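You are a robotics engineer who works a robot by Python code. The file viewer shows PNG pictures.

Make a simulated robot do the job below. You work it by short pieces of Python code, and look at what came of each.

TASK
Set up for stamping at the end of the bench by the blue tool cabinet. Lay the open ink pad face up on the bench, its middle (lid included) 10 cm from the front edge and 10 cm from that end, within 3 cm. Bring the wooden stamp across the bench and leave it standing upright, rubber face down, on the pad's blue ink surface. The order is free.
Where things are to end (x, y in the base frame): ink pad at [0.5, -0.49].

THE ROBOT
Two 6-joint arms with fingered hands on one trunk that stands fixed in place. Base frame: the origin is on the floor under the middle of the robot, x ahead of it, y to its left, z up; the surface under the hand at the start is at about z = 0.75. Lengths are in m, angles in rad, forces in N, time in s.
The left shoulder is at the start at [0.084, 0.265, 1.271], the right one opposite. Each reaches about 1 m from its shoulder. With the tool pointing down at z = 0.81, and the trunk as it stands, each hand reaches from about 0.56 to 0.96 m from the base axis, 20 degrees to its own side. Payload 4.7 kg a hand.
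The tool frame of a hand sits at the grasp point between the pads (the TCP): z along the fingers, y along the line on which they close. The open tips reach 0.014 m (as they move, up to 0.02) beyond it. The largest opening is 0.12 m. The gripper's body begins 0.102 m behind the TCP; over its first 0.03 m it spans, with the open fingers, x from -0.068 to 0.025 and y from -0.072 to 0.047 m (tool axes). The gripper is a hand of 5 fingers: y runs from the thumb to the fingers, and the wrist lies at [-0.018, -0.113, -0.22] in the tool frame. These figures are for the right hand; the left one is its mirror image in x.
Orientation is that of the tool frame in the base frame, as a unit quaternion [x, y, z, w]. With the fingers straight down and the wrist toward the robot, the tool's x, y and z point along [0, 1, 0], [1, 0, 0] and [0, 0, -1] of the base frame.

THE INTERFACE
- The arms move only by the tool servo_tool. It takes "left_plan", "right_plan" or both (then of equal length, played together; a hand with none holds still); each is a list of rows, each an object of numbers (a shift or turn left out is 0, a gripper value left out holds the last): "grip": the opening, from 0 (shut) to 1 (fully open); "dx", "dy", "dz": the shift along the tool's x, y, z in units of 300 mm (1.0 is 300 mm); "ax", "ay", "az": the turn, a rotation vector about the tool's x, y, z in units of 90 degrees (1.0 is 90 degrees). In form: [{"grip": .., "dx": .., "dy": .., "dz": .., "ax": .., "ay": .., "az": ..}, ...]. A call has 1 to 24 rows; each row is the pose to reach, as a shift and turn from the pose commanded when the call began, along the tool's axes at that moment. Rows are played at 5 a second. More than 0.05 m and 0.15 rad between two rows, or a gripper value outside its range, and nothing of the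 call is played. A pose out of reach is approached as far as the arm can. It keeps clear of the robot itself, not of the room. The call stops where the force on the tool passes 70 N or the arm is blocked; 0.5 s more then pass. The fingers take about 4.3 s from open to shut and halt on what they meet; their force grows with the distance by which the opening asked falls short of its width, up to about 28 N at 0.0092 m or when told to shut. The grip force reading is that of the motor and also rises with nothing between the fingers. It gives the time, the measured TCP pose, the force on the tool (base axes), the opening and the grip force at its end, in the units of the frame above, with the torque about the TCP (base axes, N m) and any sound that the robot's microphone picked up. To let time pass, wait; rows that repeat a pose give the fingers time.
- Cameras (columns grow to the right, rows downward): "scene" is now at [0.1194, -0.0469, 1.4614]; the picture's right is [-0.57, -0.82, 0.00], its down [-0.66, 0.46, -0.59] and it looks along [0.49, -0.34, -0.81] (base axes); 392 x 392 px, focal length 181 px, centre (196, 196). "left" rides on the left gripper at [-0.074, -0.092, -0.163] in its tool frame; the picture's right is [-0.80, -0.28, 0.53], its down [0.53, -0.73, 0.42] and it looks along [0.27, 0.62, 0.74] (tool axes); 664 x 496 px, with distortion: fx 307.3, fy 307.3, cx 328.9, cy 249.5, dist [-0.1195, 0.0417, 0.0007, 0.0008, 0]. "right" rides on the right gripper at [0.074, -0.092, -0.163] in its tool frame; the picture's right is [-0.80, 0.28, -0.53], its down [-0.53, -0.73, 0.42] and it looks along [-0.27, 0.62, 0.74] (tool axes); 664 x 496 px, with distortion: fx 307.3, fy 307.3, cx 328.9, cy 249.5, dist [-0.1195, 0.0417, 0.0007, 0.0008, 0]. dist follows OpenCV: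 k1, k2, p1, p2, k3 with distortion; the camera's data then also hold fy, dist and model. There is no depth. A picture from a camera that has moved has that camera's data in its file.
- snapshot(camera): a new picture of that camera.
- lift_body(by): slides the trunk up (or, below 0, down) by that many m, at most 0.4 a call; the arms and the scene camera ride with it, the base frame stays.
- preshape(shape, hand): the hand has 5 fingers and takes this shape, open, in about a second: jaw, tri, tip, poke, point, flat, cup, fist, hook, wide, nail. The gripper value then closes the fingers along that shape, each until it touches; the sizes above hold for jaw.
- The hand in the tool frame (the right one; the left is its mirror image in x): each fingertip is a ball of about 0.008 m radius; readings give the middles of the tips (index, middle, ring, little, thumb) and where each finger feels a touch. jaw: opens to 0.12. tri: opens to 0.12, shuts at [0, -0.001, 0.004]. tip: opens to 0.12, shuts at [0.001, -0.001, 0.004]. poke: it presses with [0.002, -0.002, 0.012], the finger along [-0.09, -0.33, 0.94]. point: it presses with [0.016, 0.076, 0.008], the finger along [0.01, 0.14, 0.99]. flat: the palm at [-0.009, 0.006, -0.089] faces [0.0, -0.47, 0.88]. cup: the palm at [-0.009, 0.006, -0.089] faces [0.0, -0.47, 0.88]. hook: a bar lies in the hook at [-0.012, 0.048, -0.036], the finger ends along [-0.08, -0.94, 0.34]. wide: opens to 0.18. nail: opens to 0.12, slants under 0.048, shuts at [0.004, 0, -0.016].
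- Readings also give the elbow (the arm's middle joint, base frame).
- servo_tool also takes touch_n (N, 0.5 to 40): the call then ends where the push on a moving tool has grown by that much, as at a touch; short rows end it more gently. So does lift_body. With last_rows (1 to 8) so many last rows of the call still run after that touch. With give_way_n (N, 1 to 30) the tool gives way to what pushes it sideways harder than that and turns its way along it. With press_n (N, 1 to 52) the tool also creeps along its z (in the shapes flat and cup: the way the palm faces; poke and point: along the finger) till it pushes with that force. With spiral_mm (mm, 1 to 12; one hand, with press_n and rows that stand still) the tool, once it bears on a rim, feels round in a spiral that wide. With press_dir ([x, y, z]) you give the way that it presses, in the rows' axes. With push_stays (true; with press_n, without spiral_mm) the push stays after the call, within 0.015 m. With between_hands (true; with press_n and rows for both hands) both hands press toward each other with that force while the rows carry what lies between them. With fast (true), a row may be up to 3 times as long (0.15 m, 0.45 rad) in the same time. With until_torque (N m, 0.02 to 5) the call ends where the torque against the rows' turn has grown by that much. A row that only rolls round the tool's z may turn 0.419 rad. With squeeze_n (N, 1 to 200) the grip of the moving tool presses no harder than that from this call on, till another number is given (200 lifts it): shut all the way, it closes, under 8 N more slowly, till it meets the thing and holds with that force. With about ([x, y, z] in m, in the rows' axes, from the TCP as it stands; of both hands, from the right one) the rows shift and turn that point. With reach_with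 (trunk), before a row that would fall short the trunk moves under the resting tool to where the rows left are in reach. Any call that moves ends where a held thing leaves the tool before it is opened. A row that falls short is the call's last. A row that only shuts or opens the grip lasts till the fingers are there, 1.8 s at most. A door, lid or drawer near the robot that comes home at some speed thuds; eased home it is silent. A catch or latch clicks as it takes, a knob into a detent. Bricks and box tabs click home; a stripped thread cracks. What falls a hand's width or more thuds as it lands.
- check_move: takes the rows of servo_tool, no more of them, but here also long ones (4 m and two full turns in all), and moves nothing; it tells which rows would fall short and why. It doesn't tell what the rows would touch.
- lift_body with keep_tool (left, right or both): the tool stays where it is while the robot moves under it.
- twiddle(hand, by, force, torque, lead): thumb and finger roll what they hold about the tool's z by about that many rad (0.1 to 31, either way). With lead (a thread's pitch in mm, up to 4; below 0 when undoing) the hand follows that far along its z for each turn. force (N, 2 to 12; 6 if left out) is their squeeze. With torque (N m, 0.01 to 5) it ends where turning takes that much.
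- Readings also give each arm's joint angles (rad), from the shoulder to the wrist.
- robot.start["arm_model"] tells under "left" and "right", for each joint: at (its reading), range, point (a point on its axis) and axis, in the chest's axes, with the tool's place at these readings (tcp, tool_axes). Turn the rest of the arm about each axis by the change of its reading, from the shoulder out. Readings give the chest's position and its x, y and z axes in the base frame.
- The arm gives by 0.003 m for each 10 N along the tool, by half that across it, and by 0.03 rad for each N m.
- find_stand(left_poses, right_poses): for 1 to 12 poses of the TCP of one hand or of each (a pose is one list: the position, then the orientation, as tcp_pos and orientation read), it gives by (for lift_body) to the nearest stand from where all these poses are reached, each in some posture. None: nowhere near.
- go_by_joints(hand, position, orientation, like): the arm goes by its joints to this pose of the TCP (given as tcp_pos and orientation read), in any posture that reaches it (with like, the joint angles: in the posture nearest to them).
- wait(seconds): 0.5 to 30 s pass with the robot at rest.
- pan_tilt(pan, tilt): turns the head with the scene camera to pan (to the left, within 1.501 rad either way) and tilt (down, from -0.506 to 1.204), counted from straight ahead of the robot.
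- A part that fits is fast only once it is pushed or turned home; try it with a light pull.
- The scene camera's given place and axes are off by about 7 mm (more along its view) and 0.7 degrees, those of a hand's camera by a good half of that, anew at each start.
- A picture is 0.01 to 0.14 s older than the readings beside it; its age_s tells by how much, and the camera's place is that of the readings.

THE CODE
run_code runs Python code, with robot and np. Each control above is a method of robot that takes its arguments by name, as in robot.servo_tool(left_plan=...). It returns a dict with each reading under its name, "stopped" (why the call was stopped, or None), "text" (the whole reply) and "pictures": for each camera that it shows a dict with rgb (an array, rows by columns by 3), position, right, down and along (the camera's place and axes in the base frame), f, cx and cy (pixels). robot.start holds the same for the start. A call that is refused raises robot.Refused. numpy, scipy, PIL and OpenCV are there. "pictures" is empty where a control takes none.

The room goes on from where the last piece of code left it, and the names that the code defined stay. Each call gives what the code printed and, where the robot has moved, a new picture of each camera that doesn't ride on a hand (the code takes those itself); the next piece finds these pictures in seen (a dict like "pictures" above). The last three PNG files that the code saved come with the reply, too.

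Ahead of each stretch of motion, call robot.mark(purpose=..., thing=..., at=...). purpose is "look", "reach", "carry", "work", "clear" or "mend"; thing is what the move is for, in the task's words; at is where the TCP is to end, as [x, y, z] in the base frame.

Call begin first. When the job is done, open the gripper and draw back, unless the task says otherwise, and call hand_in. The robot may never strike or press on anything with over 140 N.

Request:
begin()

```text
The code runs in /workdir/runs/start0.
time: 0.0
left_tcp_pos: [0.7288, 0.2656, 0.9561]
left_orientation: [0.707, 0.707, 0.0, -0.001]
left_contact_force: [-0.3, 0.0, 0.5]
left_torque: [0.01, -0.01, -0.01]
left_finger_gap: 0.1196
left_grasp_force: 0.1
left_shape: jaw
left_fingertips: [[-0.0068, 0.0681, 0.0043], [0.0125, 0.0677, 0.0051], [0.033, 0.0686, 0.0009], [0.0501, 0.0669, -0.0216], [0.0, -0.068, 0.0033]]
left_joint angles: [0.66, 0.278, 0.0, 1.756, 0.218, -1.742, 0.223]
left_elbow: [0.3726, 0.3531, 0.9638]
right_tcp_pos: [0.4453, -0.52, 0.9784]
right_orientation: [0.707, 0.708, 0.0, -0.001]
right_contact_force: [-0.6, -0.6, 0.5]
right_torque: [-0.03, 0.01, 0.02]
right_finger_gap: 0.1197
right_grasp_force: 0.1
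right_shape: jaw
right_fingertips: [[0.007, 0.0681, 0.0039], [-0.0132, 0.0673, 0.0056], [-0.0331, 0.0697, -0.0002], [-0.0505, 0.0667, -0.022], [-0.0002, -0.0684, 0.0035]]
right_joint angles: [-0.375, 1.723, 0.0, 2.276, 0.887, -0.73, 0.983]
right_elbow: [0.0715, -0.6922, 1.3281]
trunk travel left (down, up): [-0.743, 0.197]
chest position: [0.0045, -0.0017, 1.267]
chest axes: [[1.0, 0.0002, -0.0034], [-0.0002, 1.0, 0.0015], [0.0034, -0.0015, 1.0]]
head pan, tilt: [-0.606, 0.934]
at 0 s; pictures: scene
```

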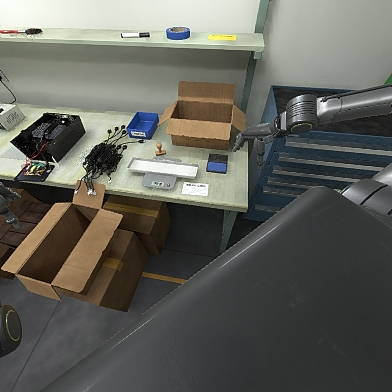

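```python
from PIL import Image
import cv2
print(robot.start.keys())
def save(p,name,scale=1,crop=None):
    im=Image.fromarray(np.asarray(p['rgb']).astype(np.uint8))
    if crop: im=im.crop(crop)
    if scale!=1: im=im.resize((int(im.width*scale),int(im.height*scale)),Image.LANCZOS)
    im.save(name)
s=robot.snapshot(camera='scene'); P0=s['pictures']['scene']
print({k:v for k,v in P0.items() if k!='rgb'})
save(P0,'s0.png',6,(110,70,280,230))
r=robot.snapshot(camera='right'); R0=r['pictures']['right'];print({k:v for k,v in R0.items() if k!='rgb'})
save(R0,'r0.png',1.5)
l=robot.snapshot(camera='left'); L0=l['pictures']['left']
save(L0,'l0.png',1.5)
print(robot.start['arm_model'])
```

```text
dict_keys(['stopped', 'text', 'time', 'left_tcp_pos', 'left_orientation', 'left_contact_force', 'left_torque', 'left_finger_gap', 'left_grasp_force', 'left_shape', 'left_fingertips', 'left_joint angles', 'left_elbow', 'right_tcp_pos', 'right_orientation', 'right_contact_force', 'right_torque', 'right_finger_gap', 'right_grasp_force', 'right_shape', 'right_fingertips', 'right_joint angles', 'right_elbow', 'trunk travel left (down, up)', 'chest position', 'chest axes', 'head pan, tilt', 'pictures', 'arm_model'])
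{'position': array([ 0.1194, -0.0469,  1.4614]), 'right': array([-5.696e-01, -8.219e-01,  7.000e-04]), 'down': array([-0.6629,  0.4588, -0.5917]), 'along': array([ 0.486 , -0.3375, -0.8062]), 'f': 180.9, 'cx': 196.0, 'cy': 196.0, 'age_s': 0.027}
{'position': array([ 0.3543, -0.4467,  1.1417]), 'right': array([ 0.2816, -0.8045,  0.5229]), 'down': array([-0.7336, -0.5317, -0.4233]), 'along': array([ 0.6186, -0.2643, -0.7399]), 'f': 307.3, 'cx': 328.9, 'cy': 249.5, 'fy': 307.3, 'dist': array([-0.1195,  0.0417,  0.0007,  0.0008,  0.    ]), 'model': 'radial', 'age_s': 0.027}
{'left': {'at': [0.66061, 0.27663, 0.0, 1.75632, 0.21817, -1.74254, 0.22288], 'range': [[-1.15192, 2.96706], [-0.40143, 2.56563], [0.0, 0.0], [0.03491, 2.51327], [-2.86234, 2.86234], [-2.00713, 2.00713], [-3.00197, 3.00197]], 'point': [[0.0657, 0.1931, 0.0003], [0.0794, 0.2673, 0.0047], [0.1583, 0.2942, -0.0926], [0.3679, 0.3511, -0.3004], [0.4611, 0.3342, -0.246], [0.6076, 0.2863, -0.0866], [0.6409, 0.2862, -0.1304]], 'axis': [[0.001, -0.9558, -0.2941], [0.7877, -0.1805, 0.5891], [0.0, 0.0, 0.0], [-0.0134, -0.9609, -0.2765], [-0.6605, 0.2161, -0.7191], [-0.1755, -0.9756, -0.132], [-0.6065, 0.0015, 0.7951]], 'slides': [False, False, False, False, False, False, False], 'tcp': [0.7223, 0.268, -0.3062], 'tool_axes': [[-0.0003, 1.0, -0.0021], [1.0, 0.0003, 0.0058], [0.0058, -0.0021, -1.0]]}, 'right': {'at': [-0.37577, 1.72229, 0.0, 2.27539, 0.88715, -0.73025, 0.98279], 'range': [[-1.15192, 2.96706], [-0.40143, 2.56563], [0.0, 0.0], [0.03491, 2.51327], [-2.86234, 2.86234], [-2.00713, 2.00713], [-3.00197, 3.00197]], 'point': [[0.0657, -0.1894, 0.0008], [0.0575, -0.2645, 0.0024], [0.0505, -0.3907, 0.0232], [0.0643, -0.6887, 0.0604], [0.1602, -0.6574, 0.0185], [0.3254, -0.5343, -0.0634], [0.3587, -0.5343, -0.1072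]], 'axis': [[-0.001, -0.9549, 0.2969], [-0.9314, 0.109, 0.3474], [0.0, 0.0, 0.0], [0.3599, 0.1319, 0.9236], [0.7451, 0.5551, -0.3696], [0.6626, -0.5534, 0.5047], [0.6056, -0.0006, -0.7958]], 'slides': [False, False, False, False, False, False, False], 'tcp': [0.4399, -0.5166, -0.2832], 'tool_axes': [[-0.001, 1.0, -0.0015], [1.0, 0.001, 0.0047], [0.0047, -0.0015, -1.0]]}}
at 0 s; pictures: s0.png, r0.png, l0.png
```

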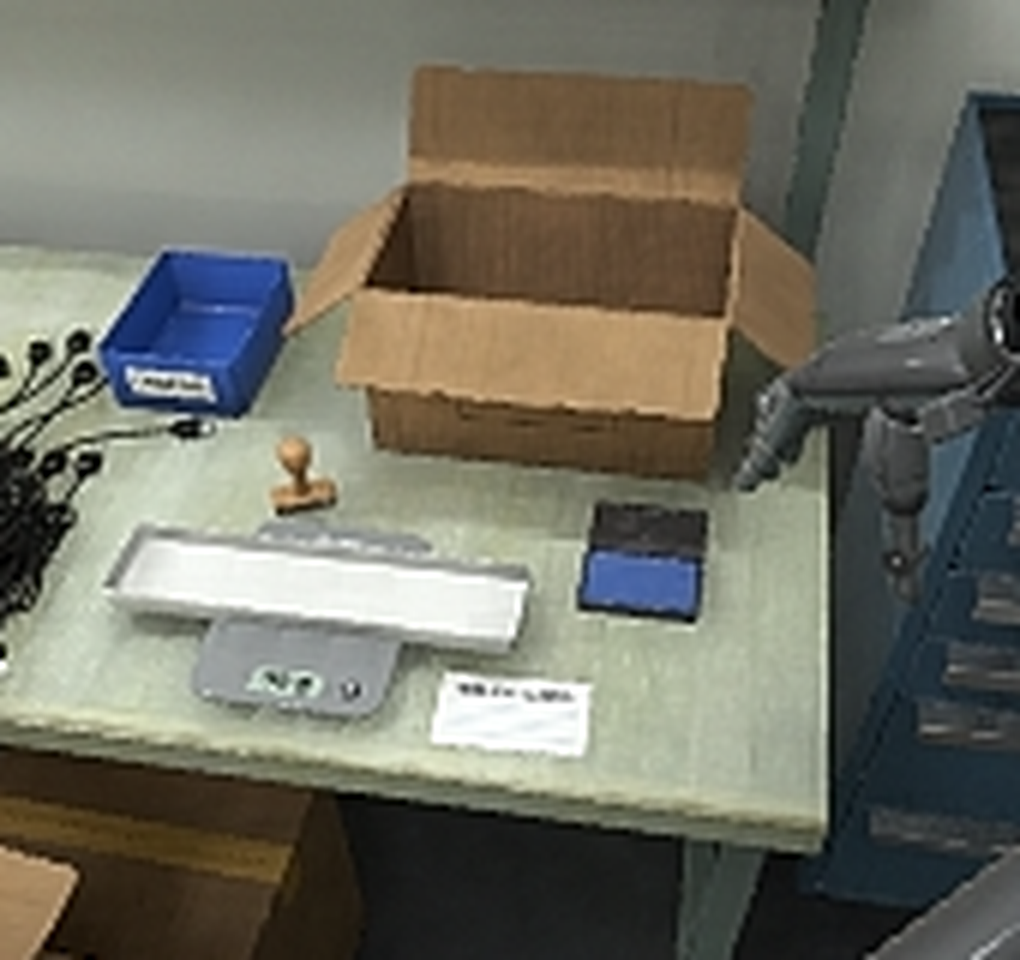

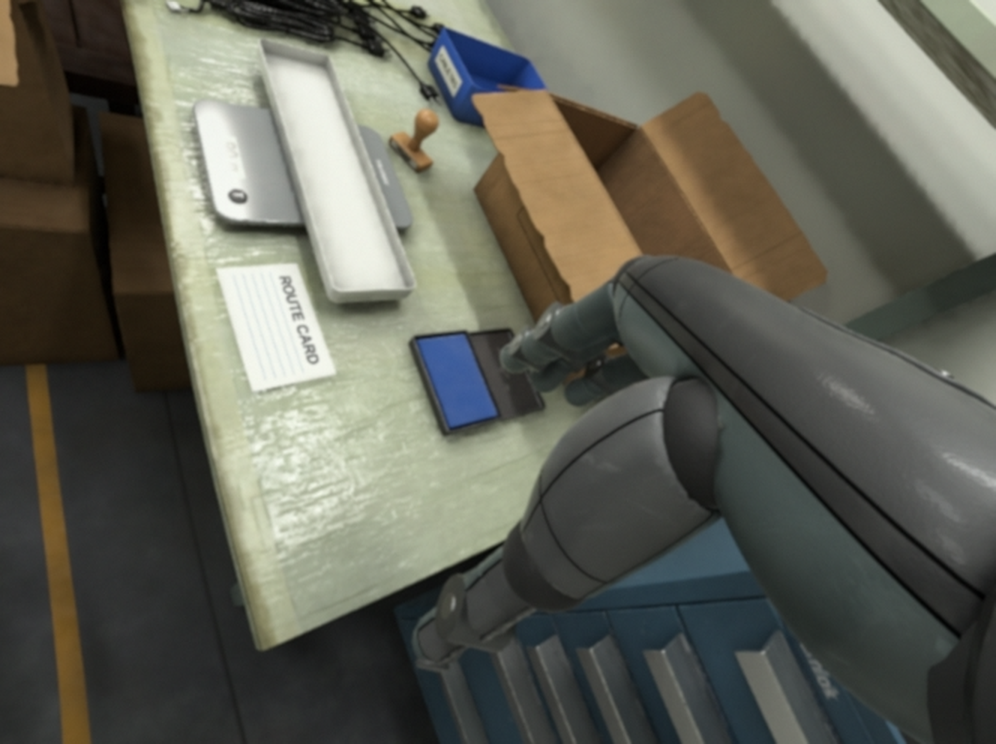

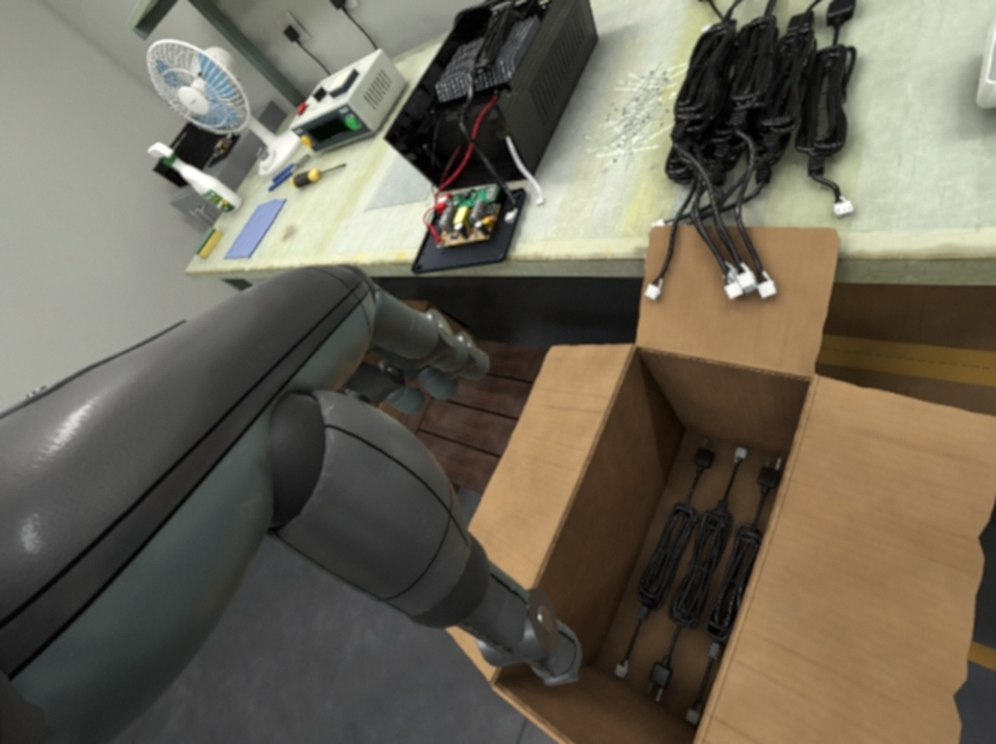

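```python
def ray(p,u,v):
    fx=p['f']; fy=p.get('fy',fx)
    if 'dist' in p:
        K=np.array([[fx,0,p['cx']],[0,fy,p['cy']],[0,0,1.]])
        xy=cv2.undistortPointsIter(np.array([[[u,v]]],float),K,np.array(p['dist']),None,None,(cv2.TERM_CRITERIA_COUNT|cv2.TERM_CRITERIA_EPS,100,1e-9))[0,0]
    else: xy=[(u-p['cx'])/fx,(v-p['cy'])/fy]
    d=xy[0]*np.array(p['right'])+xy[1]*np.array(p['down'])+np.array(p['along'])
    return np.array(p['position']),d/np.linalg.norm(d)
def hit(p,u,v,z):
    o,d=ray(p,u,v); return o+d*(z-o[2])/d[2]
def proj(p,X):
    X=np.array(X,float)-p['position']; c=np.array([X@p['right'],X@p['down'],X@p['along']])
    fx=p['f']; fy=p.get('fy',fx)
    K=np.array([[fx,0,p['cx']],[0,fy,p['cy']],[0,0,1.]])
    return cv2.projectPoints(c[None,None],np.zeros(3),np.zeros(3),K,np.array(p.get('dist',np.zeros(5)),float))[0][0,0]
def tri(obs):
    A=np.zeros((3,3));b=np.zeros(3);rs=[]
    for p,u,v in obs:
        o,d=ray(p,u,v);M=np.eye(3)-np.outer(d,d);A+=M;b+=M@o;rs.append((o,M))
    X=np.linalg.solve(A,b); return X,[float(np.linalg.norm(M@(X-o))) for o,M in rs]
def zoom(p,name,crop,scale,step=10,pts=None):
    im=Image.fromarray(np.asarray(p['rgb']).astype(np.uint8)).crop(crop)
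    im=np.array(im.resize((im.width*scale,im.height*scale),Image.BICUBIC))
    for u in range(-(-crop[0]//step)*step,crop[2],step):
        x=int((u-crop[0]+.5)*scale); cv2.line(im,(x,0),(x,8),(255,0,0),1); cv2.putText(im,str(u),(x-12,20),0,.4,(255,0,0),1)
        for v in range(-(-crop[1]//step)*step,crop[3],step):
            y=int((v-crop[1]+.5)*scale); cv2.circle(im,(x,y),1,(255,0,0),-1)
    for v in range(-(-crop[1]//step)*step,crop[3],step):
        y=int((v-crop[1]+.5)*scale); cv2.line(im,(0,y),(8,y),(255,0,0),1); cv2.putText(im,str(v),(10,y+4),0,.4,(255,0,0),1)
    if pts is not None:
        for X in pts:
            u,v=proj(p,X); cv2.circle(im,(int((u-crop[0]+.5)*scale),int((v-crop[1]+.5)*scale)),3,(255,255,0),-1)
    Image.fromarray(im).save(name)
np.set_printoptions(precision=4,suppress=True)
zoom(R0,'a.png',(260,200,380,305),8)
zoom(R0,'b.png',(240,60,310,130),12)
zoom(P0,'c.png',(145,135,255,220),9)
```

```text
at 0 s; pictures: a.png, b.png, c.png
```

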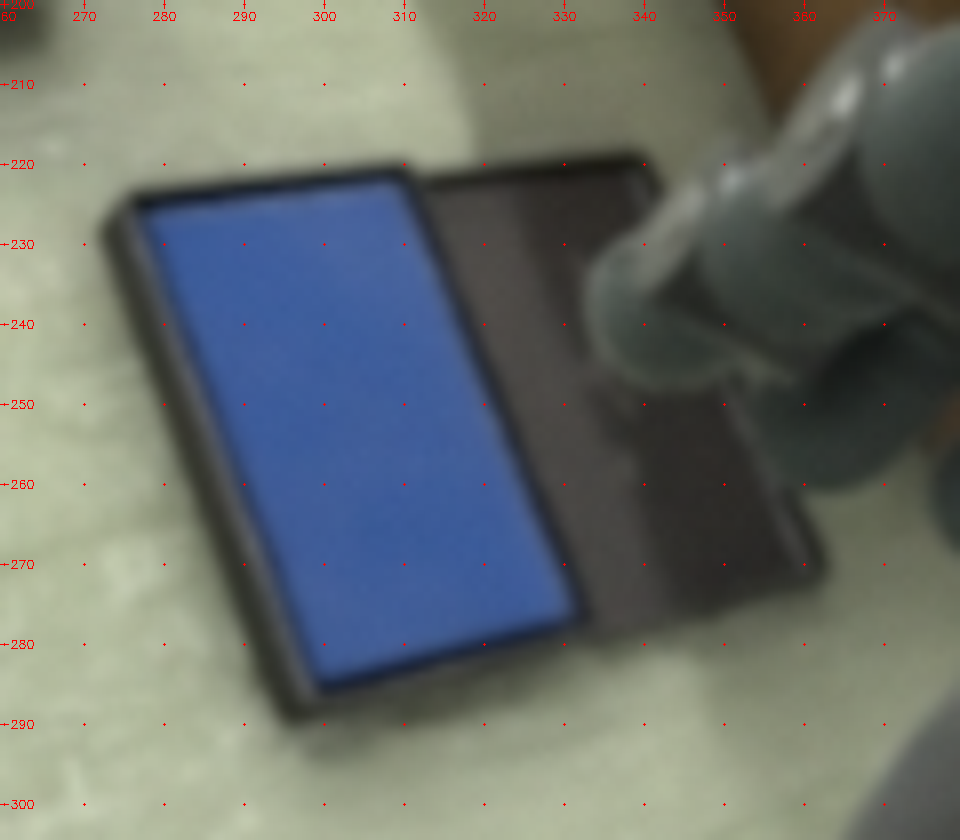

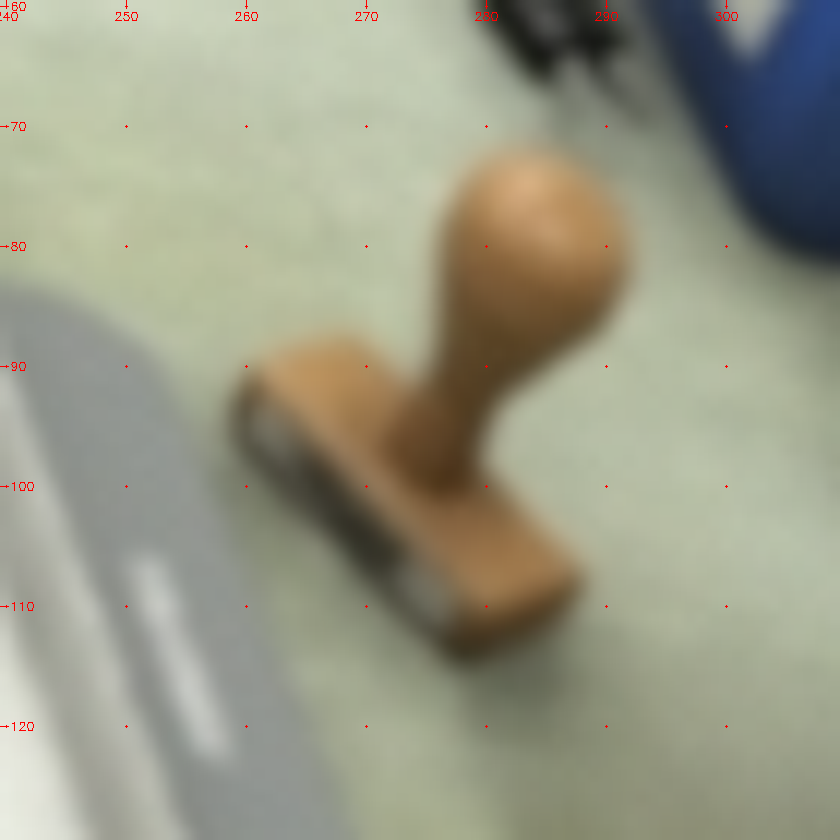

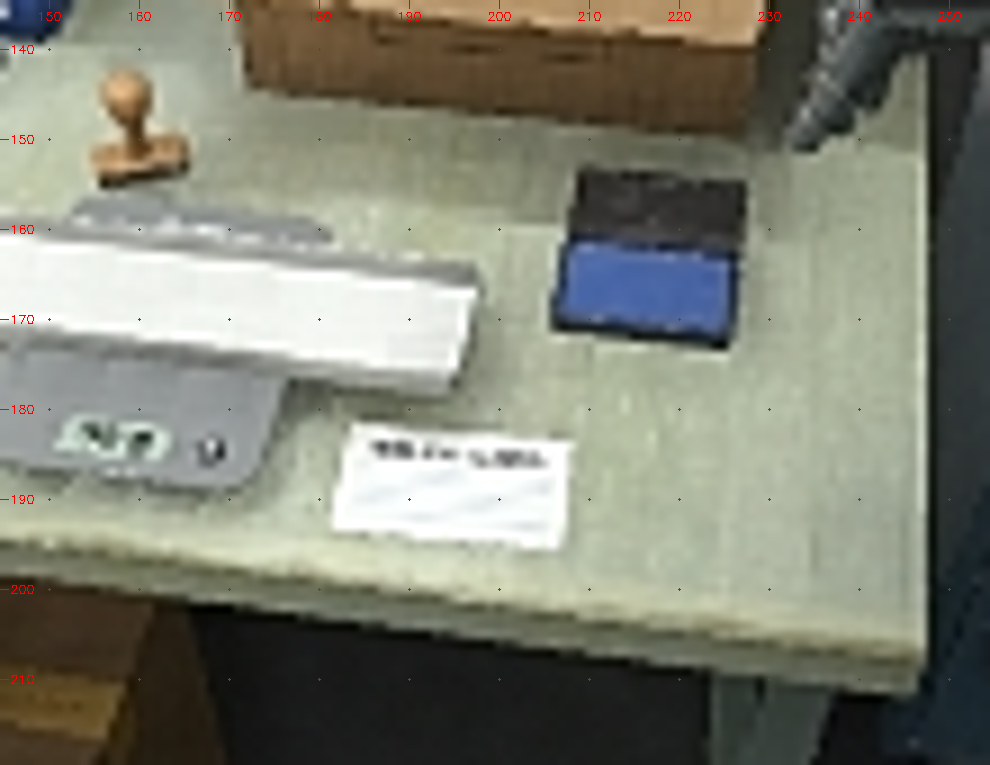

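```python
pairs={'blue FL':((207,169.5),(277.5,226)),'blue FR':((225,171.3),(299.3,284.7)),'blue BR':((225.7,162.7),(331.5,276.5)),'blue BL':((208,161.3),(309,222.3)),
'lidBL':((208.7,153.3),(340.5,218.5)),'lidBR':((227.5,154.7),(363.5,271.5)),
'knob':((158.5,145.2),(284,80.5)),
'card FL':((181.3,193.2),(218/1.5,268/1.5)),'card FR':((206.8,195.5),(253/1.5,390/1.5)),'card BR':((208.2,183.7),(335/1.5,374/1.5)),'card BL':((183.7,181.6),(297/1.5,264/1.5)),
'corner':((247.5,207.5),(262/1.5,648/1.5))}
for k,(a,b) in pairs.items():
    X,e=tri([(P0,a[0]+.5,a[1]+.5),(R0,*b)])
    z=.765 if 'blue' in k else .75
    print(k,X,np.round(e,4),hit(P0,a[0]+.5,a[1]+.5,z),hit(R0,*b,z))
zoom(R0,'a.png',(100,240,380,450),4,20)
print(s['text'])
```

```text
blue FL [ 0.649  -0.4883  0.7645] [0.0023 0.0023] [ 0.6458 -0.487   0.765 ] [ 0.6516 -0.4885  0.765 ]
blue FR [ 0.582  -0.5581  0.7642] [0.0004 0.0004] [ 0.581  -0.5574  0.765 ] [ 0.582  -0.5579  0.765 ]
blue BR [ 0.6264 -0.6015  0.766 ] [0.0013 0.0013] [ 0.6287 -0.6029  0.765 ] [ 0.6256 -0.6017  0.765 ]
blue BL [ 0.6959 -0.5314  0.7626] [0.0007 0.0007] [ 0.6931 -0.5294  0.765 ] [ 0.6947 -0.5311  0.765 ]
lidBL [ 0.7595 -0.5855  0.7496] [0.0014 0.0014] [ 0.7573 -0.5841  0.75  ] [ 0.761  -0.5861  0.75  ]
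lidBR [ 0.6766 -0.6584  0.7593] [0.0007 0.0007] [ 0.685  -0.6671  0.75  ] [ 0.6835 -0.6632  0.75  ]
knob [ 0.927  -0.3521  0.8062] [0.003 0.003] [ 0.9915 -0.3761  0.75  ] [ 1.0294 -0.3367  0.75  ]
card FL [ 0.6045 -0.2966  0.7473] [0.0025 0.0025] [ 0.5996 -0.2952  0.75  ] [ 0.6057 -0.297   0.75  ]
card FR [ 0.5191 -0.3902  0.7497] [0.0019 0.0019] [ 0.5169 -0.39    0.75  ] [ 0.521  -0.3898  0.75  ]
card BR [ 0.5729 -0.4399  0.7523] [0.0013 0.0013] [ 0.5729 -0.4409  0.75  ] [ 0.5756 -0.4397  0.75  ]
card BL [ 0.6601 -0.3468  0.7476] [0.0017 0.0017] [ 0.6562 -0.3453  0.75  ] [ 0.6603 -0.3472  0.75  ]
corner [ 0.3534 -0.4987  0.7564] [0.0023 0.0023] [ 0.3536 -0.5042  0.75  ] [ 0.3553 -0.4983  0.75  ]
taken
at 0 s; pictures: a.png
```

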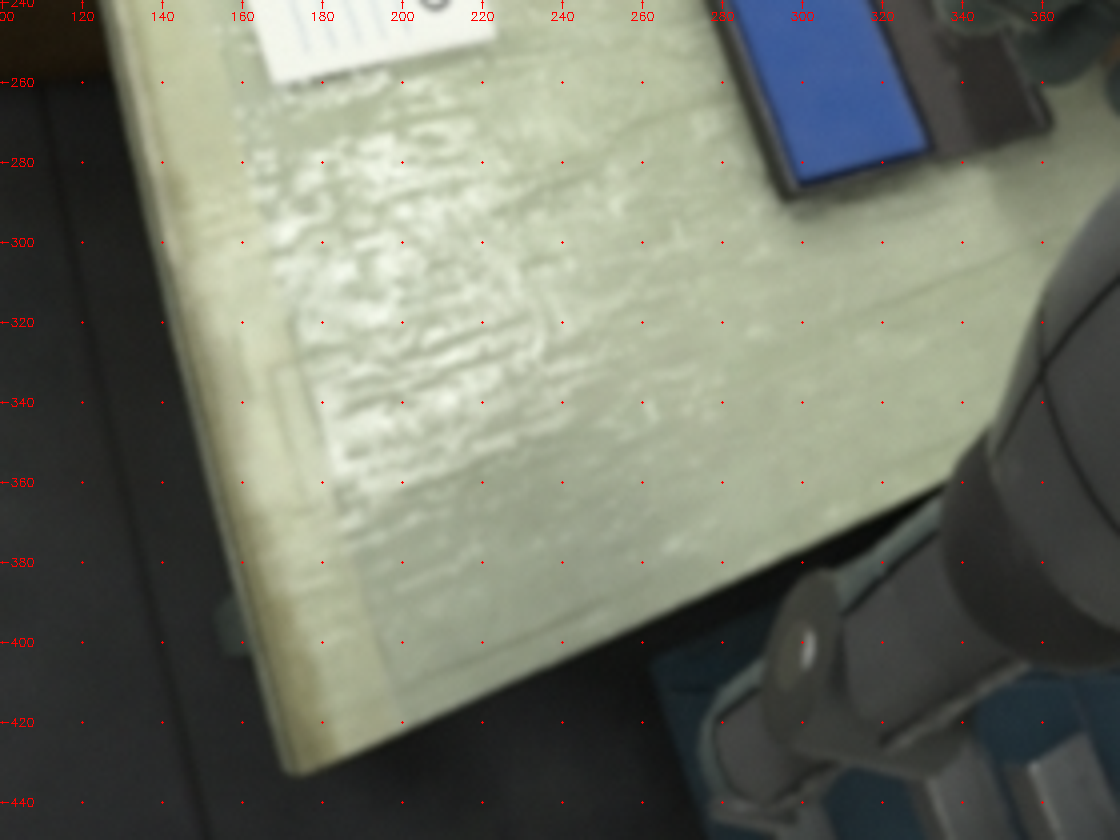

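```python
for uv in [(173,433),(150,330),(129,240),(240,405),(330,363),(88,10)]:
    print(uv,hit(R0,*uv,.75))
def ortho(p,name,z,x0,x1,y0,y1,res=0.001,grid=0.05,pts=None):
    xs=np.arange(x1,x0,-res); ys=np.arange(y1,y0,-res)
    X,Y=np.meshgrid(xs,ys,indexing='ij'); W=np.stack([X,Y,np.full_like(X,z)],-1).reshape(-1,3)-p['position']
    c=np.stack([W@p['right'],W@p['down'],W@p['along']],-1)
    x=c[:,0]/c[:,2];y=c[:,1]/c[:,2];k=p.get('dist',np.zeros(5));r2=x*x+y*y;f=1+k[0]*r2+k[1]*r2*r2
    xd=x*f+2*k[2]*x*y+k[3]*(r2+2*x*x);yd=y*f+k[2]*(r2+2*y*y)+2*k[3]*x*y
    off=0 if 'dist' in p else -.5
    u=(xd*p['f']+p['cx']+off).reshape(X.shape).astype(np.float32);v=(yd*p['f']+p['cy']+off).reshape(X.shape).astype(np.float32)
    im=cv2.remap(np.asarray(p['rgb']).astype(np.uint8),u,v,cv2.INTER_CUBIC)
    for gx in np.arange(np.ceil(x0/grid)*grid,x1,grid):
        r_=int(round((x1-gx)/res)); cv2.putText(im,'%.2f'%gx,(2,r_),0,.4,(255,0,0),1)
        for gy in np.arange(np.ceil(y0/grid)*grid,y1,grid):
            c_=int(round((y1-gy)/res)); cv2.circle(im,(c_,r_),2,(255,0,0),-1); cv2.putText(im,'%.2f'%gy,(c_-15,12),0,.4,(255,0,0),1)
    for q in (pts if pts is not None else []): cv2.circle(im,(int(round((y1-q[1])/res)),int(round((x1-q[0])/res))),4,(255,255,0),-1)
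    Image.fromarray(im).save(name)
ortho(R0,'a.png',.75,.3,1.15,-.9,-.05,pts=[(.5,-.49)])
ortho(P0,'b.png',.75,.3,1.15,-.9,-.05,pts=[(.5,-.49)])
ortho(R0,'c.png',.765,.54,.8,-.7,-.44,res=.0003,grid=.02)
```

```text
(173, 433) [ 0.3539 -0.4972  0.75  ]
(150, 330) [ 0.4361 -0.4197  0.75  ]
(129, 240) [ 0.517  -0.3371  0.75  ]
(240, 405) [ 0.4061 -0.5522  0.75  ]
(330, 363) [ 0.5047 -0.6505  0.75  ]
(88, 10) [ 0.8293 -0.0287  0.75  ]
at 0 s; pictures: a.png, b.png, c.png
```

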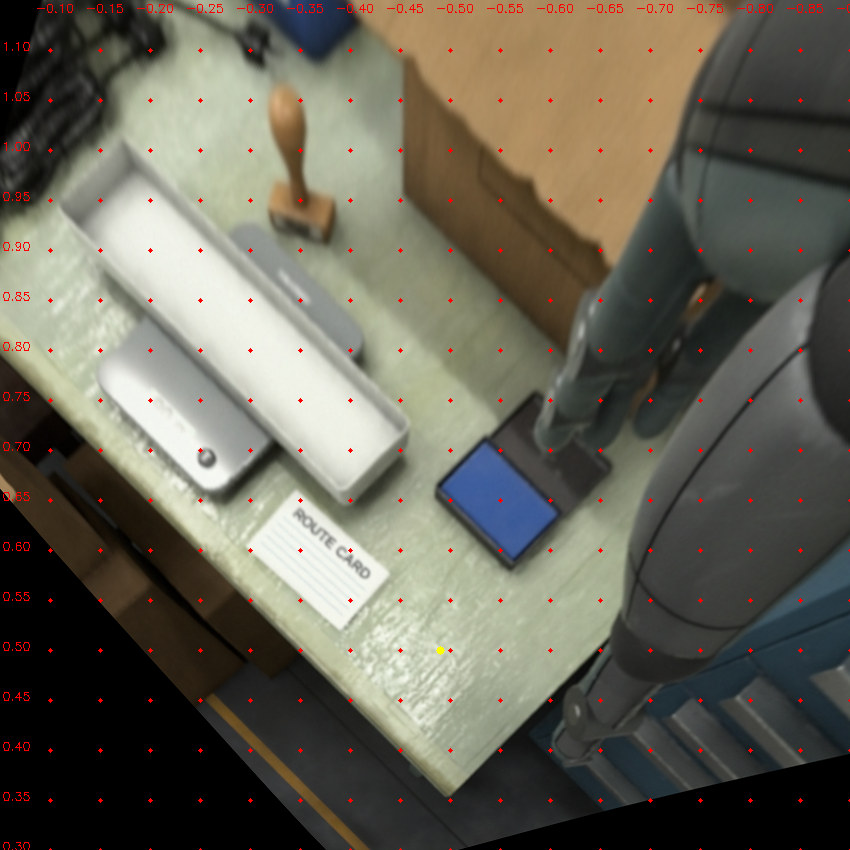

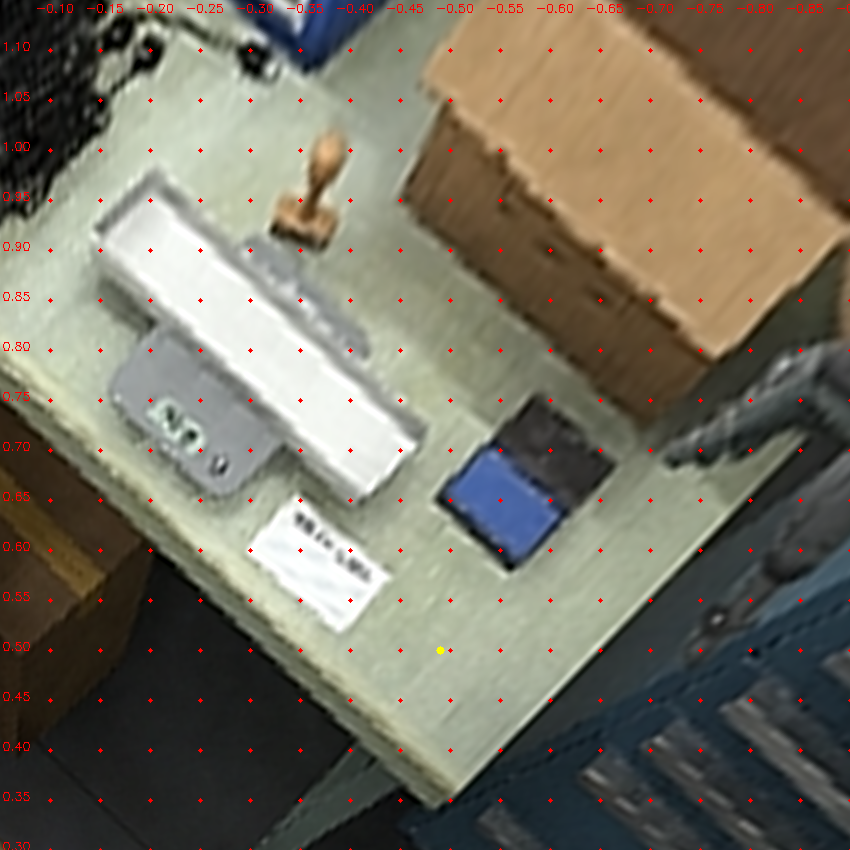

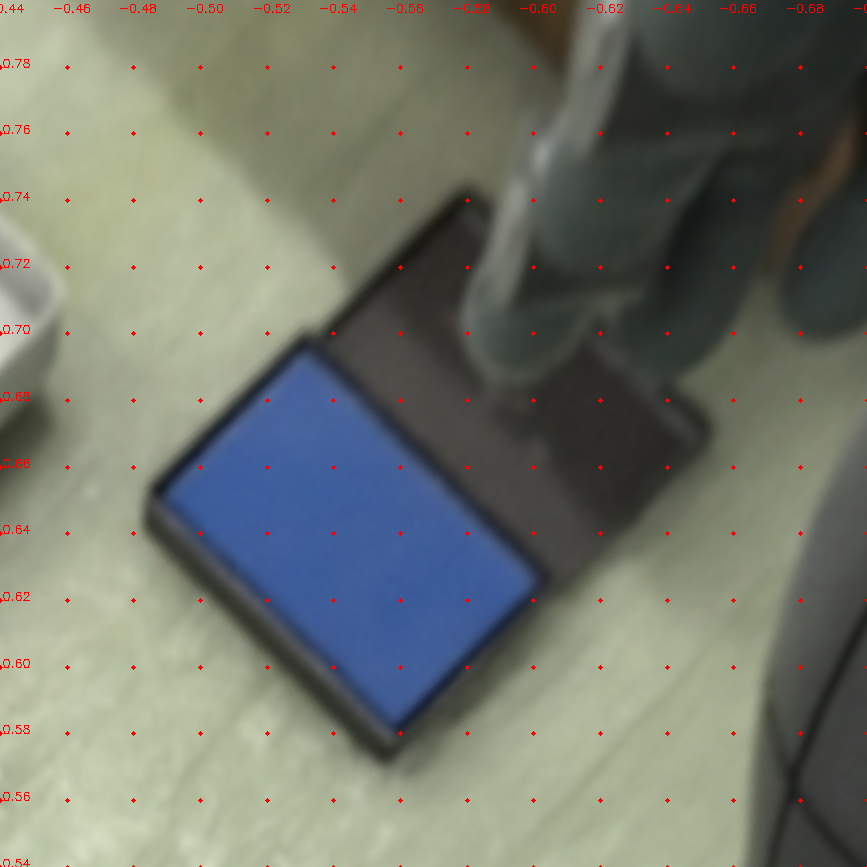

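```python
zoom(R0,'a.png',(280,30,460,230),5,20)
zoom(P0,'b.png',(120,90,255,185),8)
zoom(R0,'c.png',(160,15,300,215),5,20)
```

```text
at 0 s; pictures: a.png, b.png, c.png
```

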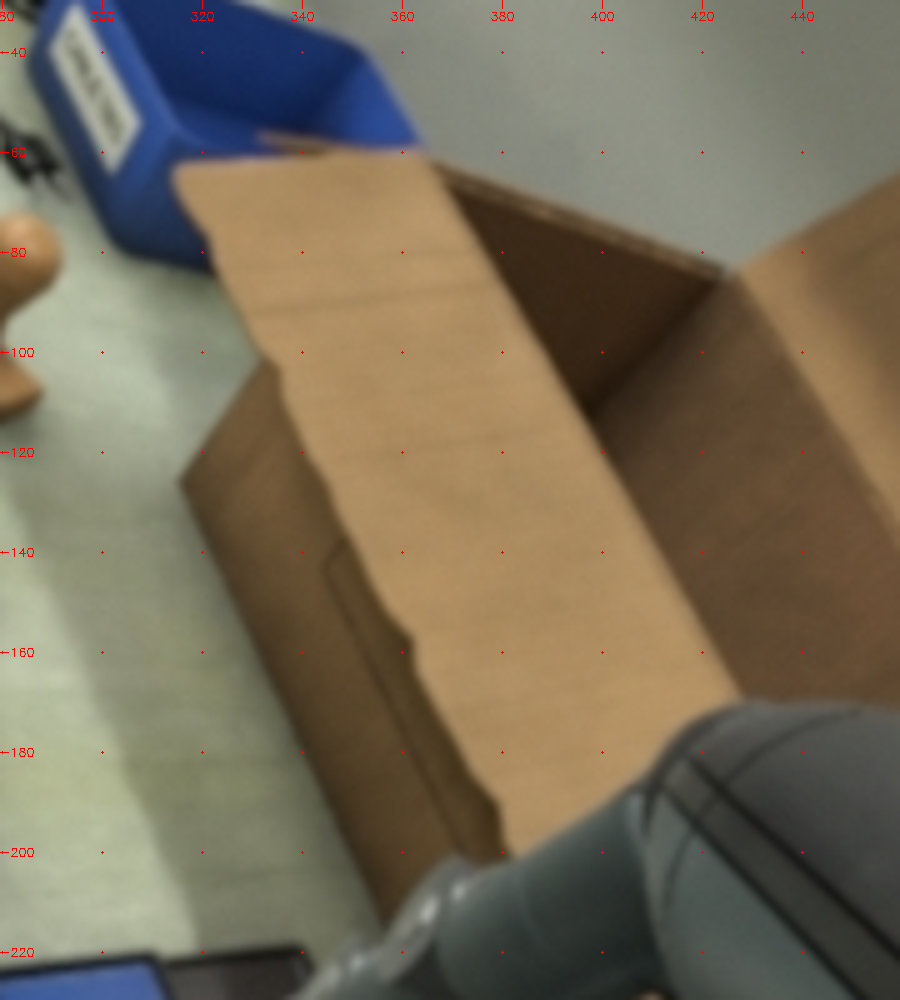

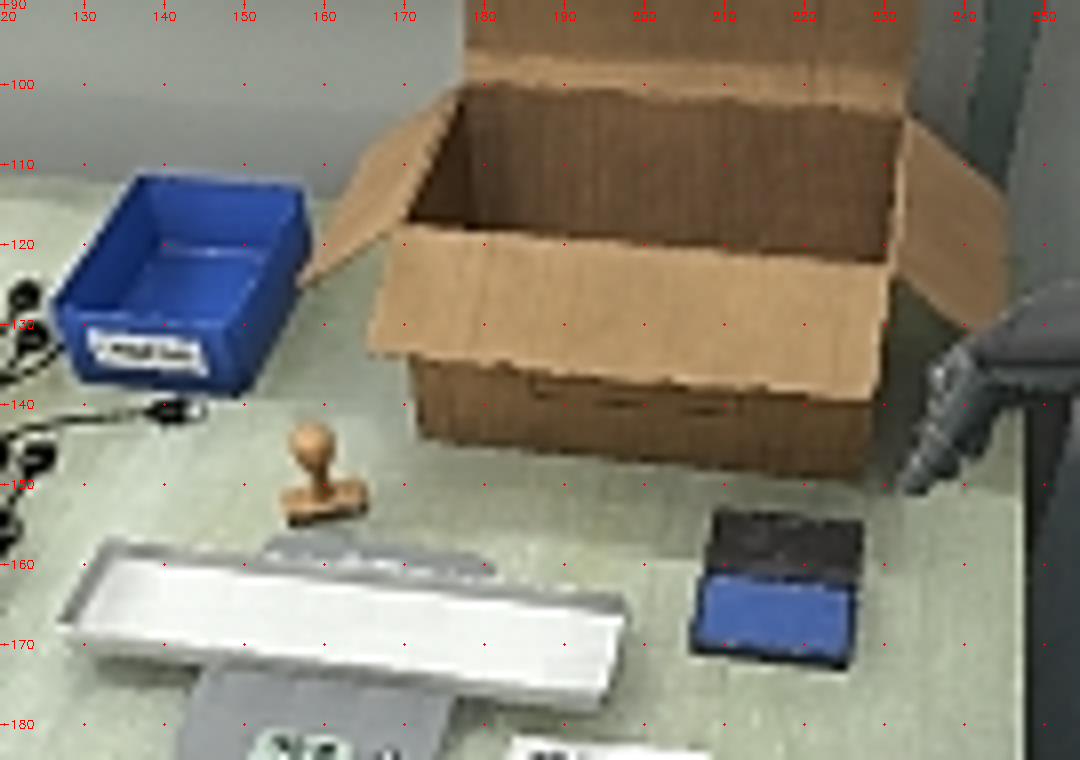

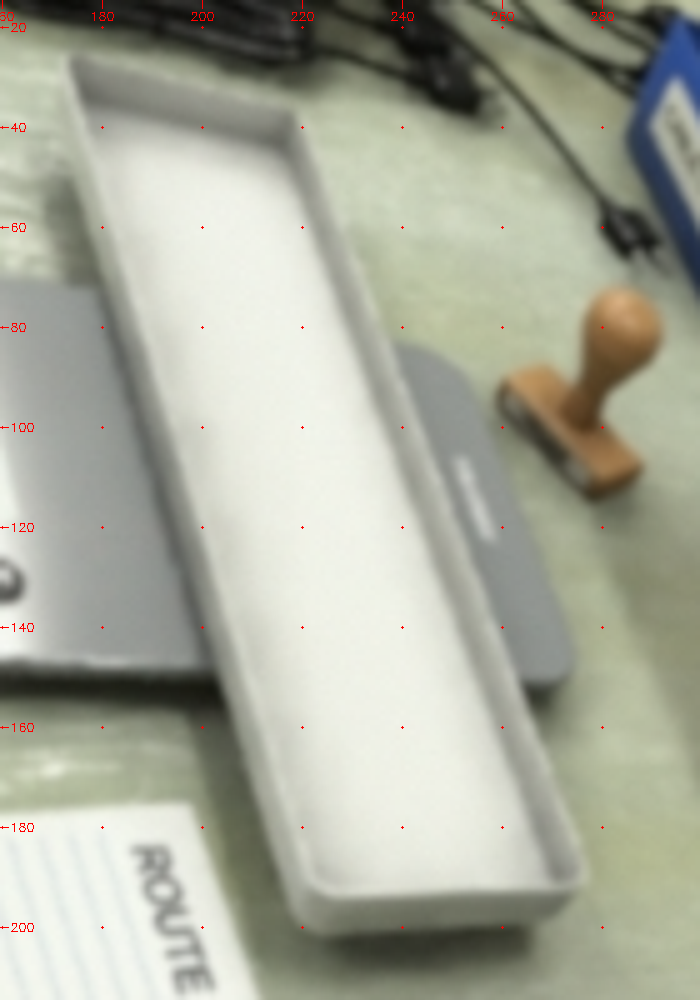

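```python
C0=np.array([.355,-.497,0]); ang=np.radians(44.6); U=np.array([np.cos(ang),np.sin(ang),0]); V=np.array([np.sin(ang),-np.cos(ang),0]); Z=np.array([0,0,1.])
def B(X): X=np.array(X)-C0; return np.array([X@U,X@V,X[...,2]]).T
def W(u,v,z): return C0+u*U+v*V+z*Z
pairs={'flapFL':((165.5,133.5),(314,63.5)),'flapHingeL':((169.3,117.5),(364,60)),'boxbotL':((172,144.2),(315.5,126)),'leftflap tip':((156.5,125.5),(331,56.5)),
'box back L':((177,100),(426,84)),
'trayFL':((126.5,167.7),(172.5,26)),'trayBL':((133,157),(219,37)),'trayBR':((198,164.3),(276,191)),'trayFR':((195,175.5),(222,193.5)),
'stamp base top FL':((154.5,151.6),(260,90.5)),'stamp base top FR':((165.5,151),(280.5,111.5)),'stamp bot FL':((155.5,155.3),(259,96)),'stamp bot FR':((165.5,153.5),(278,114.7)),'neck':((159.8,151),(275.5,98)),'knob':((158.5,145.2),(284,80.5))}
for k,(a,b) in pairs.items():
    X,e=tri([(P0,a[0]+.5,a[1]+.5),(R0,*b)])
    print(k,X,np.round(e[0],4),B(X))
    if k=='flapFL': zf=X[2]
    if k=='flapHingeL': zh=X[2]
print('flapFR',B(hit(P0,229.5,140,zf)),'hingeR',B(hit(P0,231.5,123,zh)))
for uv in [(260,90.5),(268.5,87),(288.3,107),(280.5,111.5),(275.5,98)]: print(hit(R0,*uv,.765))
for uv in [(259,96),(278,114.7)]: print(hit(R0,*uv,.75))
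print(hit(R0,284,80.5,.81))
```

```text
flapFL [ 0.8889 -0.389   0.8894] 0.0026 [0.456  0.298  0.8894]
flapHingeL [ 0.955  -0.4548  0.9242] 0.0019 [0.4569 0.3912 0.9242]
boxbotL [ 0.9609 -0.453   0.7453] 0.0018 [0.4623 0.3941 0.7453]
leftflap tip [ 1.0165 -0.3977  0.8649] 0.002 [0.5407 0.3938 0.8649]
box back L [ 1.1122 -0.5994  0.9167] 0.0042 [0.4672 0.6046 0.9167]
trayFL [ 0.8884 -0.1377  0.782 ] 0.003 [0.6321 0.1186 0.782 ]
trayBL [ 0.945  -0.1992  0.7851] 0.0045 [0.6291 0.2022 0.7851]
trayBR [ 0.688  -0.4571  0.7878] 0.0014 [0.2651 0.2054 0.7878]
trayFR [ 0.6275 -0.3968  0.7895] 0.0005 [0.2644 0.12   0.7895]
stamp base top FL [ 0.9313 -0.3213  0.7614] 0.0052 [0.5337 0.2795 0.7614]
stamp base top FR [ 0.9064 -0.3793  0.7613] 0.0005 [0.4753 0.3034 0.7613]
stamp bot FL [ 0.9298 -0.3221  0.7427] 0.0012 [0.5321 0.279  0.7427]
stamp bot FR [ 0.9067 -0.3769  0.7476] 0.0026 [0.4771 0.3019 0.7476]
neck [ 0.9289 -0.3534  0.7619] 0.0023 [0.5094 0.3007 0.7619]
knob [ 0.927  -0.3521  0.8062] 0.003 [0.509  0.2985 0.8062]
flapFR [0.1239 0.3049 0.8894] hingeR [0.1262 0.4019 0.9242]
[ 0.917  -0.3225  0.765 ]
[ 0.9456 -0.3287  0.765 ]
[ 0.9297 -0.3855  0.765 ]
[ 0.9001 -0.3799  0.765 ]
[ 0.9283 -0.3545  0.765 ]
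[ 0.9213 -0.3244  0.75  ]
[ 0.9075 -0.3777  0.75  ]
[ 0.926  -0.3536  0.81  ]
at 0 s; pictures: none, as the robot has not moved
```

```python
from scipy.spatial.transform import Rotation as Rot, Slerp
from scipy.optimize import least_squares
AM=robot.start['arm_model']['right']
chestP=np.array(robot.start['chest position']); chestR=np.array(robot.start['chest axes']).T
def rotv(a,t):
    K=np.array([[0,-a[2],a[1]],[a[2],0,-a[0]],[-a[1],a[0],0]]); return np.eye(3)+np.sin(t)*K+(1-np.cos(t))*K@K
AX=[np.array(a)/max(np.linalg.norm(a),1e-9) for a in AM['axis']]; PT=np.array(AM['point']); RG=np.array(AM['range']); IDX=[0,1,3,4,5,6]
def fk(q,lift=0):
    R=np.eye(3);t=np.zeros(3);pts=[]
    for i in range(7):
        pts.append(R@PT[i]+t)
        if i==2: continue
        Ri=rotv(AX[i],q[i]-AM['at'][i]); t=R@(PT[i]-Ri@PT[i])+t; R=R@Ri
    o=chestP+lift*Z
    return chestR@(R@np.array(AM['tcp'])+t)+o, chestR@R@np.array(AM['tool_axes']).T,[chestR@p+o for p in pts]
def ik(p,R,q0,lift=0):
    def f(x):
        q=np.zeros(7);q[IDX]=x;pp,RR,_=fk(q,lift)
        return np.r_[pp-p,.3*Rot.from_matrix(RR@R.T).as_rotvec()]
    s=least_squares(f,np.clip(np.array(q0)[IDX],RG[IDX,0]+1e-3,RG[IDX,1]-1e-3),bounds=(RG[IDX,0],RG[IDX,1]),max_nfev=40)
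    q=np.zeros(7);q[IDX]=s.x;return q,np.linalg.norm(s.fun)
def ori(yaw,ty=0,tx=0):
    # yaw of tool y (deg); ty about tool y; tx about tool x
    a=np.radians(yaw); y=np.array([np.cos(a),np.sin(a),0]); z=-Z; R=np.c_[np.cross(y,z),y,z]
    return R@Rot.from_euler('x',tx,degrees=True).as_matrix()@Rot.from_euler('y',ty,degrees=True).as_matrix()
def handpts(gap):
    S=[]
    def cap(a,b,r,n=6,tag=0):
        for t in np.linspace(0,1,n): S.append(np.r_[np.array(a)*(1-t)+np.array(b)*t,r])
    for xf,zt in ((.007,.004),(-.013,.005),(-.033,0),(-.051,-.018)):
        cap((xf,-.05,-.135),(xf,.033,-.09),.017)
        pip=(xf,.052+.18*gap,-.05)
        cap((xf,.033,-.088),pip,.012); cap(pip,(xf,gap/2+.008,zt),.009)
    cap((.005,-.04,-.11),(0,-.045-.15*gap,-.06),.02);cap((0,-.045-.15*gap,-.06),(0,-gap/2-.008,.003),.01)
    cap((.074,-.092,-.163),(.06,-.105,-.18),.03,2)
    cap((-.018,-.06,-.145),(-.018,-.113,-.22),.04)
    return np.array(S)
def quad(a,b,c,st=.008):
    a,b,c=map(np.array,(a,b,c)); n=int(np.linalg.norm(b-a)/st)+2;m=int(np.linalg.norm(c-a)/st)+2
    return [W(*(a+(b-a)*i+(c-a)*j)) for i in np.linspace(0,1,n) for j in np.linspace(0,1,m)]
OB=quad((.457,.297,.889),(.122,.303,.889),(.458,.392,.924))+quad((.458,.392,.924),(.122,.398,.924),(.458,.392,.75))+quad((.458,.392,.924),(.542,.392,.865),(.464,.6,.924))\
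 +quad((.122,.398,.924),(.04,.398,.865),(.126,.61,.924))+quad((.263,.118,.79),(.632,.118,.79),(.263,.205,.79))+quad((.37,.04,.77),(.54,.04,.77),(.37,.245,.77))
from scipy.spatial import cKDTree
KD=cKDTree(np.array(OB))
def clear(p,R,gap,q=None,lift=0):
    S=handpts(gap); X=S[:,:3]@R.T+p; r=S[:,3]
    if q is not None:
        pts=fk(q,lift)[2]; F=np.array([pts[3]*(1-t)+pts[5]*t for t in np.linspace(0,1,10)]); X=np.r_[X,F]; r=np.r_[r,np.full(10,.05)]
    return (KD.query(X)[0]-r).min(), (X[:,2]-r-.75).min()
q0=np.array(robot.start['right_joint angles']); print(fk(q0)[0])
for ty in (0,-4,-7,-10):
    R=ori(45,ty)
    for p in (W(.168,.228,.764),W(.168,.215,.84),W(.1,.06,.764)):
        q,e=ik(p,R,q0); print(ty,R[:,2],p,q,round(e,4),np.round(clear(p,R,.12,q),3),fk(q)[2][3])
```

```text
[ 0.4438 -0.5175  0.982 ]
0 [ 0.  0. -1.] [ 0.6347 -0.5414  0.764 ] [ 0.3816  0.7637  0.      1.1193  1.2762 -1.2564 -1.0622] 0.0 [0.007 0.   ] [ 0.2508 -0.5498  0.9982]
0 [ 0.  0. -1.] [ 0.6256 -0.5321  0.84  ] [ 0.3592  0.8543  0.      1.3359  1.313  -1.3298 -0.871 ] 0.0 [0.023 0.076] [ 0.2361 -0.578   1.0213]
0 [ 0.  0. -1.] [ 0.4683 -0.4695  0.764 ] [-0.074   0.8394  0.      1.7911  1.2495 -1.1384 -0.719 ] 0.0 [0.081 0.   ] [ 0.0739 -0.5848  0.9809]
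-4 [ 0.0493 -0.0493 -0.9976] [ 0.6347 -0.5414  0.764 ] [ 0.3425  0.7633  0.      1.1976  1.2373 -1.206  -1.0454] 0.0 [0.015 0.001] [ 0.2366 -0.5517  0.9917]
-4 [ 0.0493 -0.0493 -0.9976] [ 0.6256 -0.5321  0.84  ] [ 0.3259  0.8567  0.      1.4042  1.2697 -1.2823 -0.8586] 0.0 [0.027 0.077] [ 0.2242 -0.5803  1.017 ]
-4 [ 0.0493 -0.0493 -0.9976] [ 0.4683 -0.4695  0.764 ] [-0.0996  0.8325  0.      1.8391  1.1791 -1.1006 -0.7091] 0.0 [0.082 0.001] [ 0.0637 -0.5829  0.9788]
-7 [ 0.0862 -0.0862 -0.9925] [ 0.6347 -0.5414  0.764 ] [ 0.3151  0.7617  0.      1.2512  1.2045 -1.1685 -1.0345] 0.0 [0.018 0.   ] [ 0.2264 -0.5525  0.987 ]
-7 [ 0.0862 -0.0862 -0.9925] [ 0.6256 -0.5321  0.84  ] [ 0.3019  0.8572  0.      1.4522  1.2337 -1.2476 -0.8498] 0.0 [0.03  0.076] [ 0.2156 -0.5815  1.0137]
-7 [ 0.0862 -0.0862 -0.9925] [ 0.4683 -0.4695  0.764 ] [-0.1183  0.8249  0.      1.8728  1.1234 -1.0743 -0.7026] 0.0 [0.083 0.   ] [ 0.0562 -0.5806  0.9766]
-10 [ 0.1228 -0.1228 -0.9848] [ 0.6347 -0.5414  0.764 ] [ 0.2889  0.759   0.      1.3008  1.1688 -1.1315 -1.0249] 0.0 [ 0.017 -0.   ] [ 0.2167 -0.5528  0.9824]
-10 [ 0.1228 -0.1228 -0.9848] [ 0.6256 -0.5321  0.84  ] [ 0.2786  0.8564  0.      1.4976  1.1947 -1.2136 -0.8415] 0.0 [0.034 0.076] [ 0.2073 -0.5822  1.0103]
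-10 [ 0.1228 -0.1228 -0.9848] [ 0.4683 -0.4695  0.764 ] [-0.1366  0.8152  0.      1.9044  1.0654 -1.0496 -0.6973] 0.0 [ 0.084 -0.   ] [ 0.0488 -0.5777  0.9739]
at 0 s; pictures: none, as the robot has not moved
```

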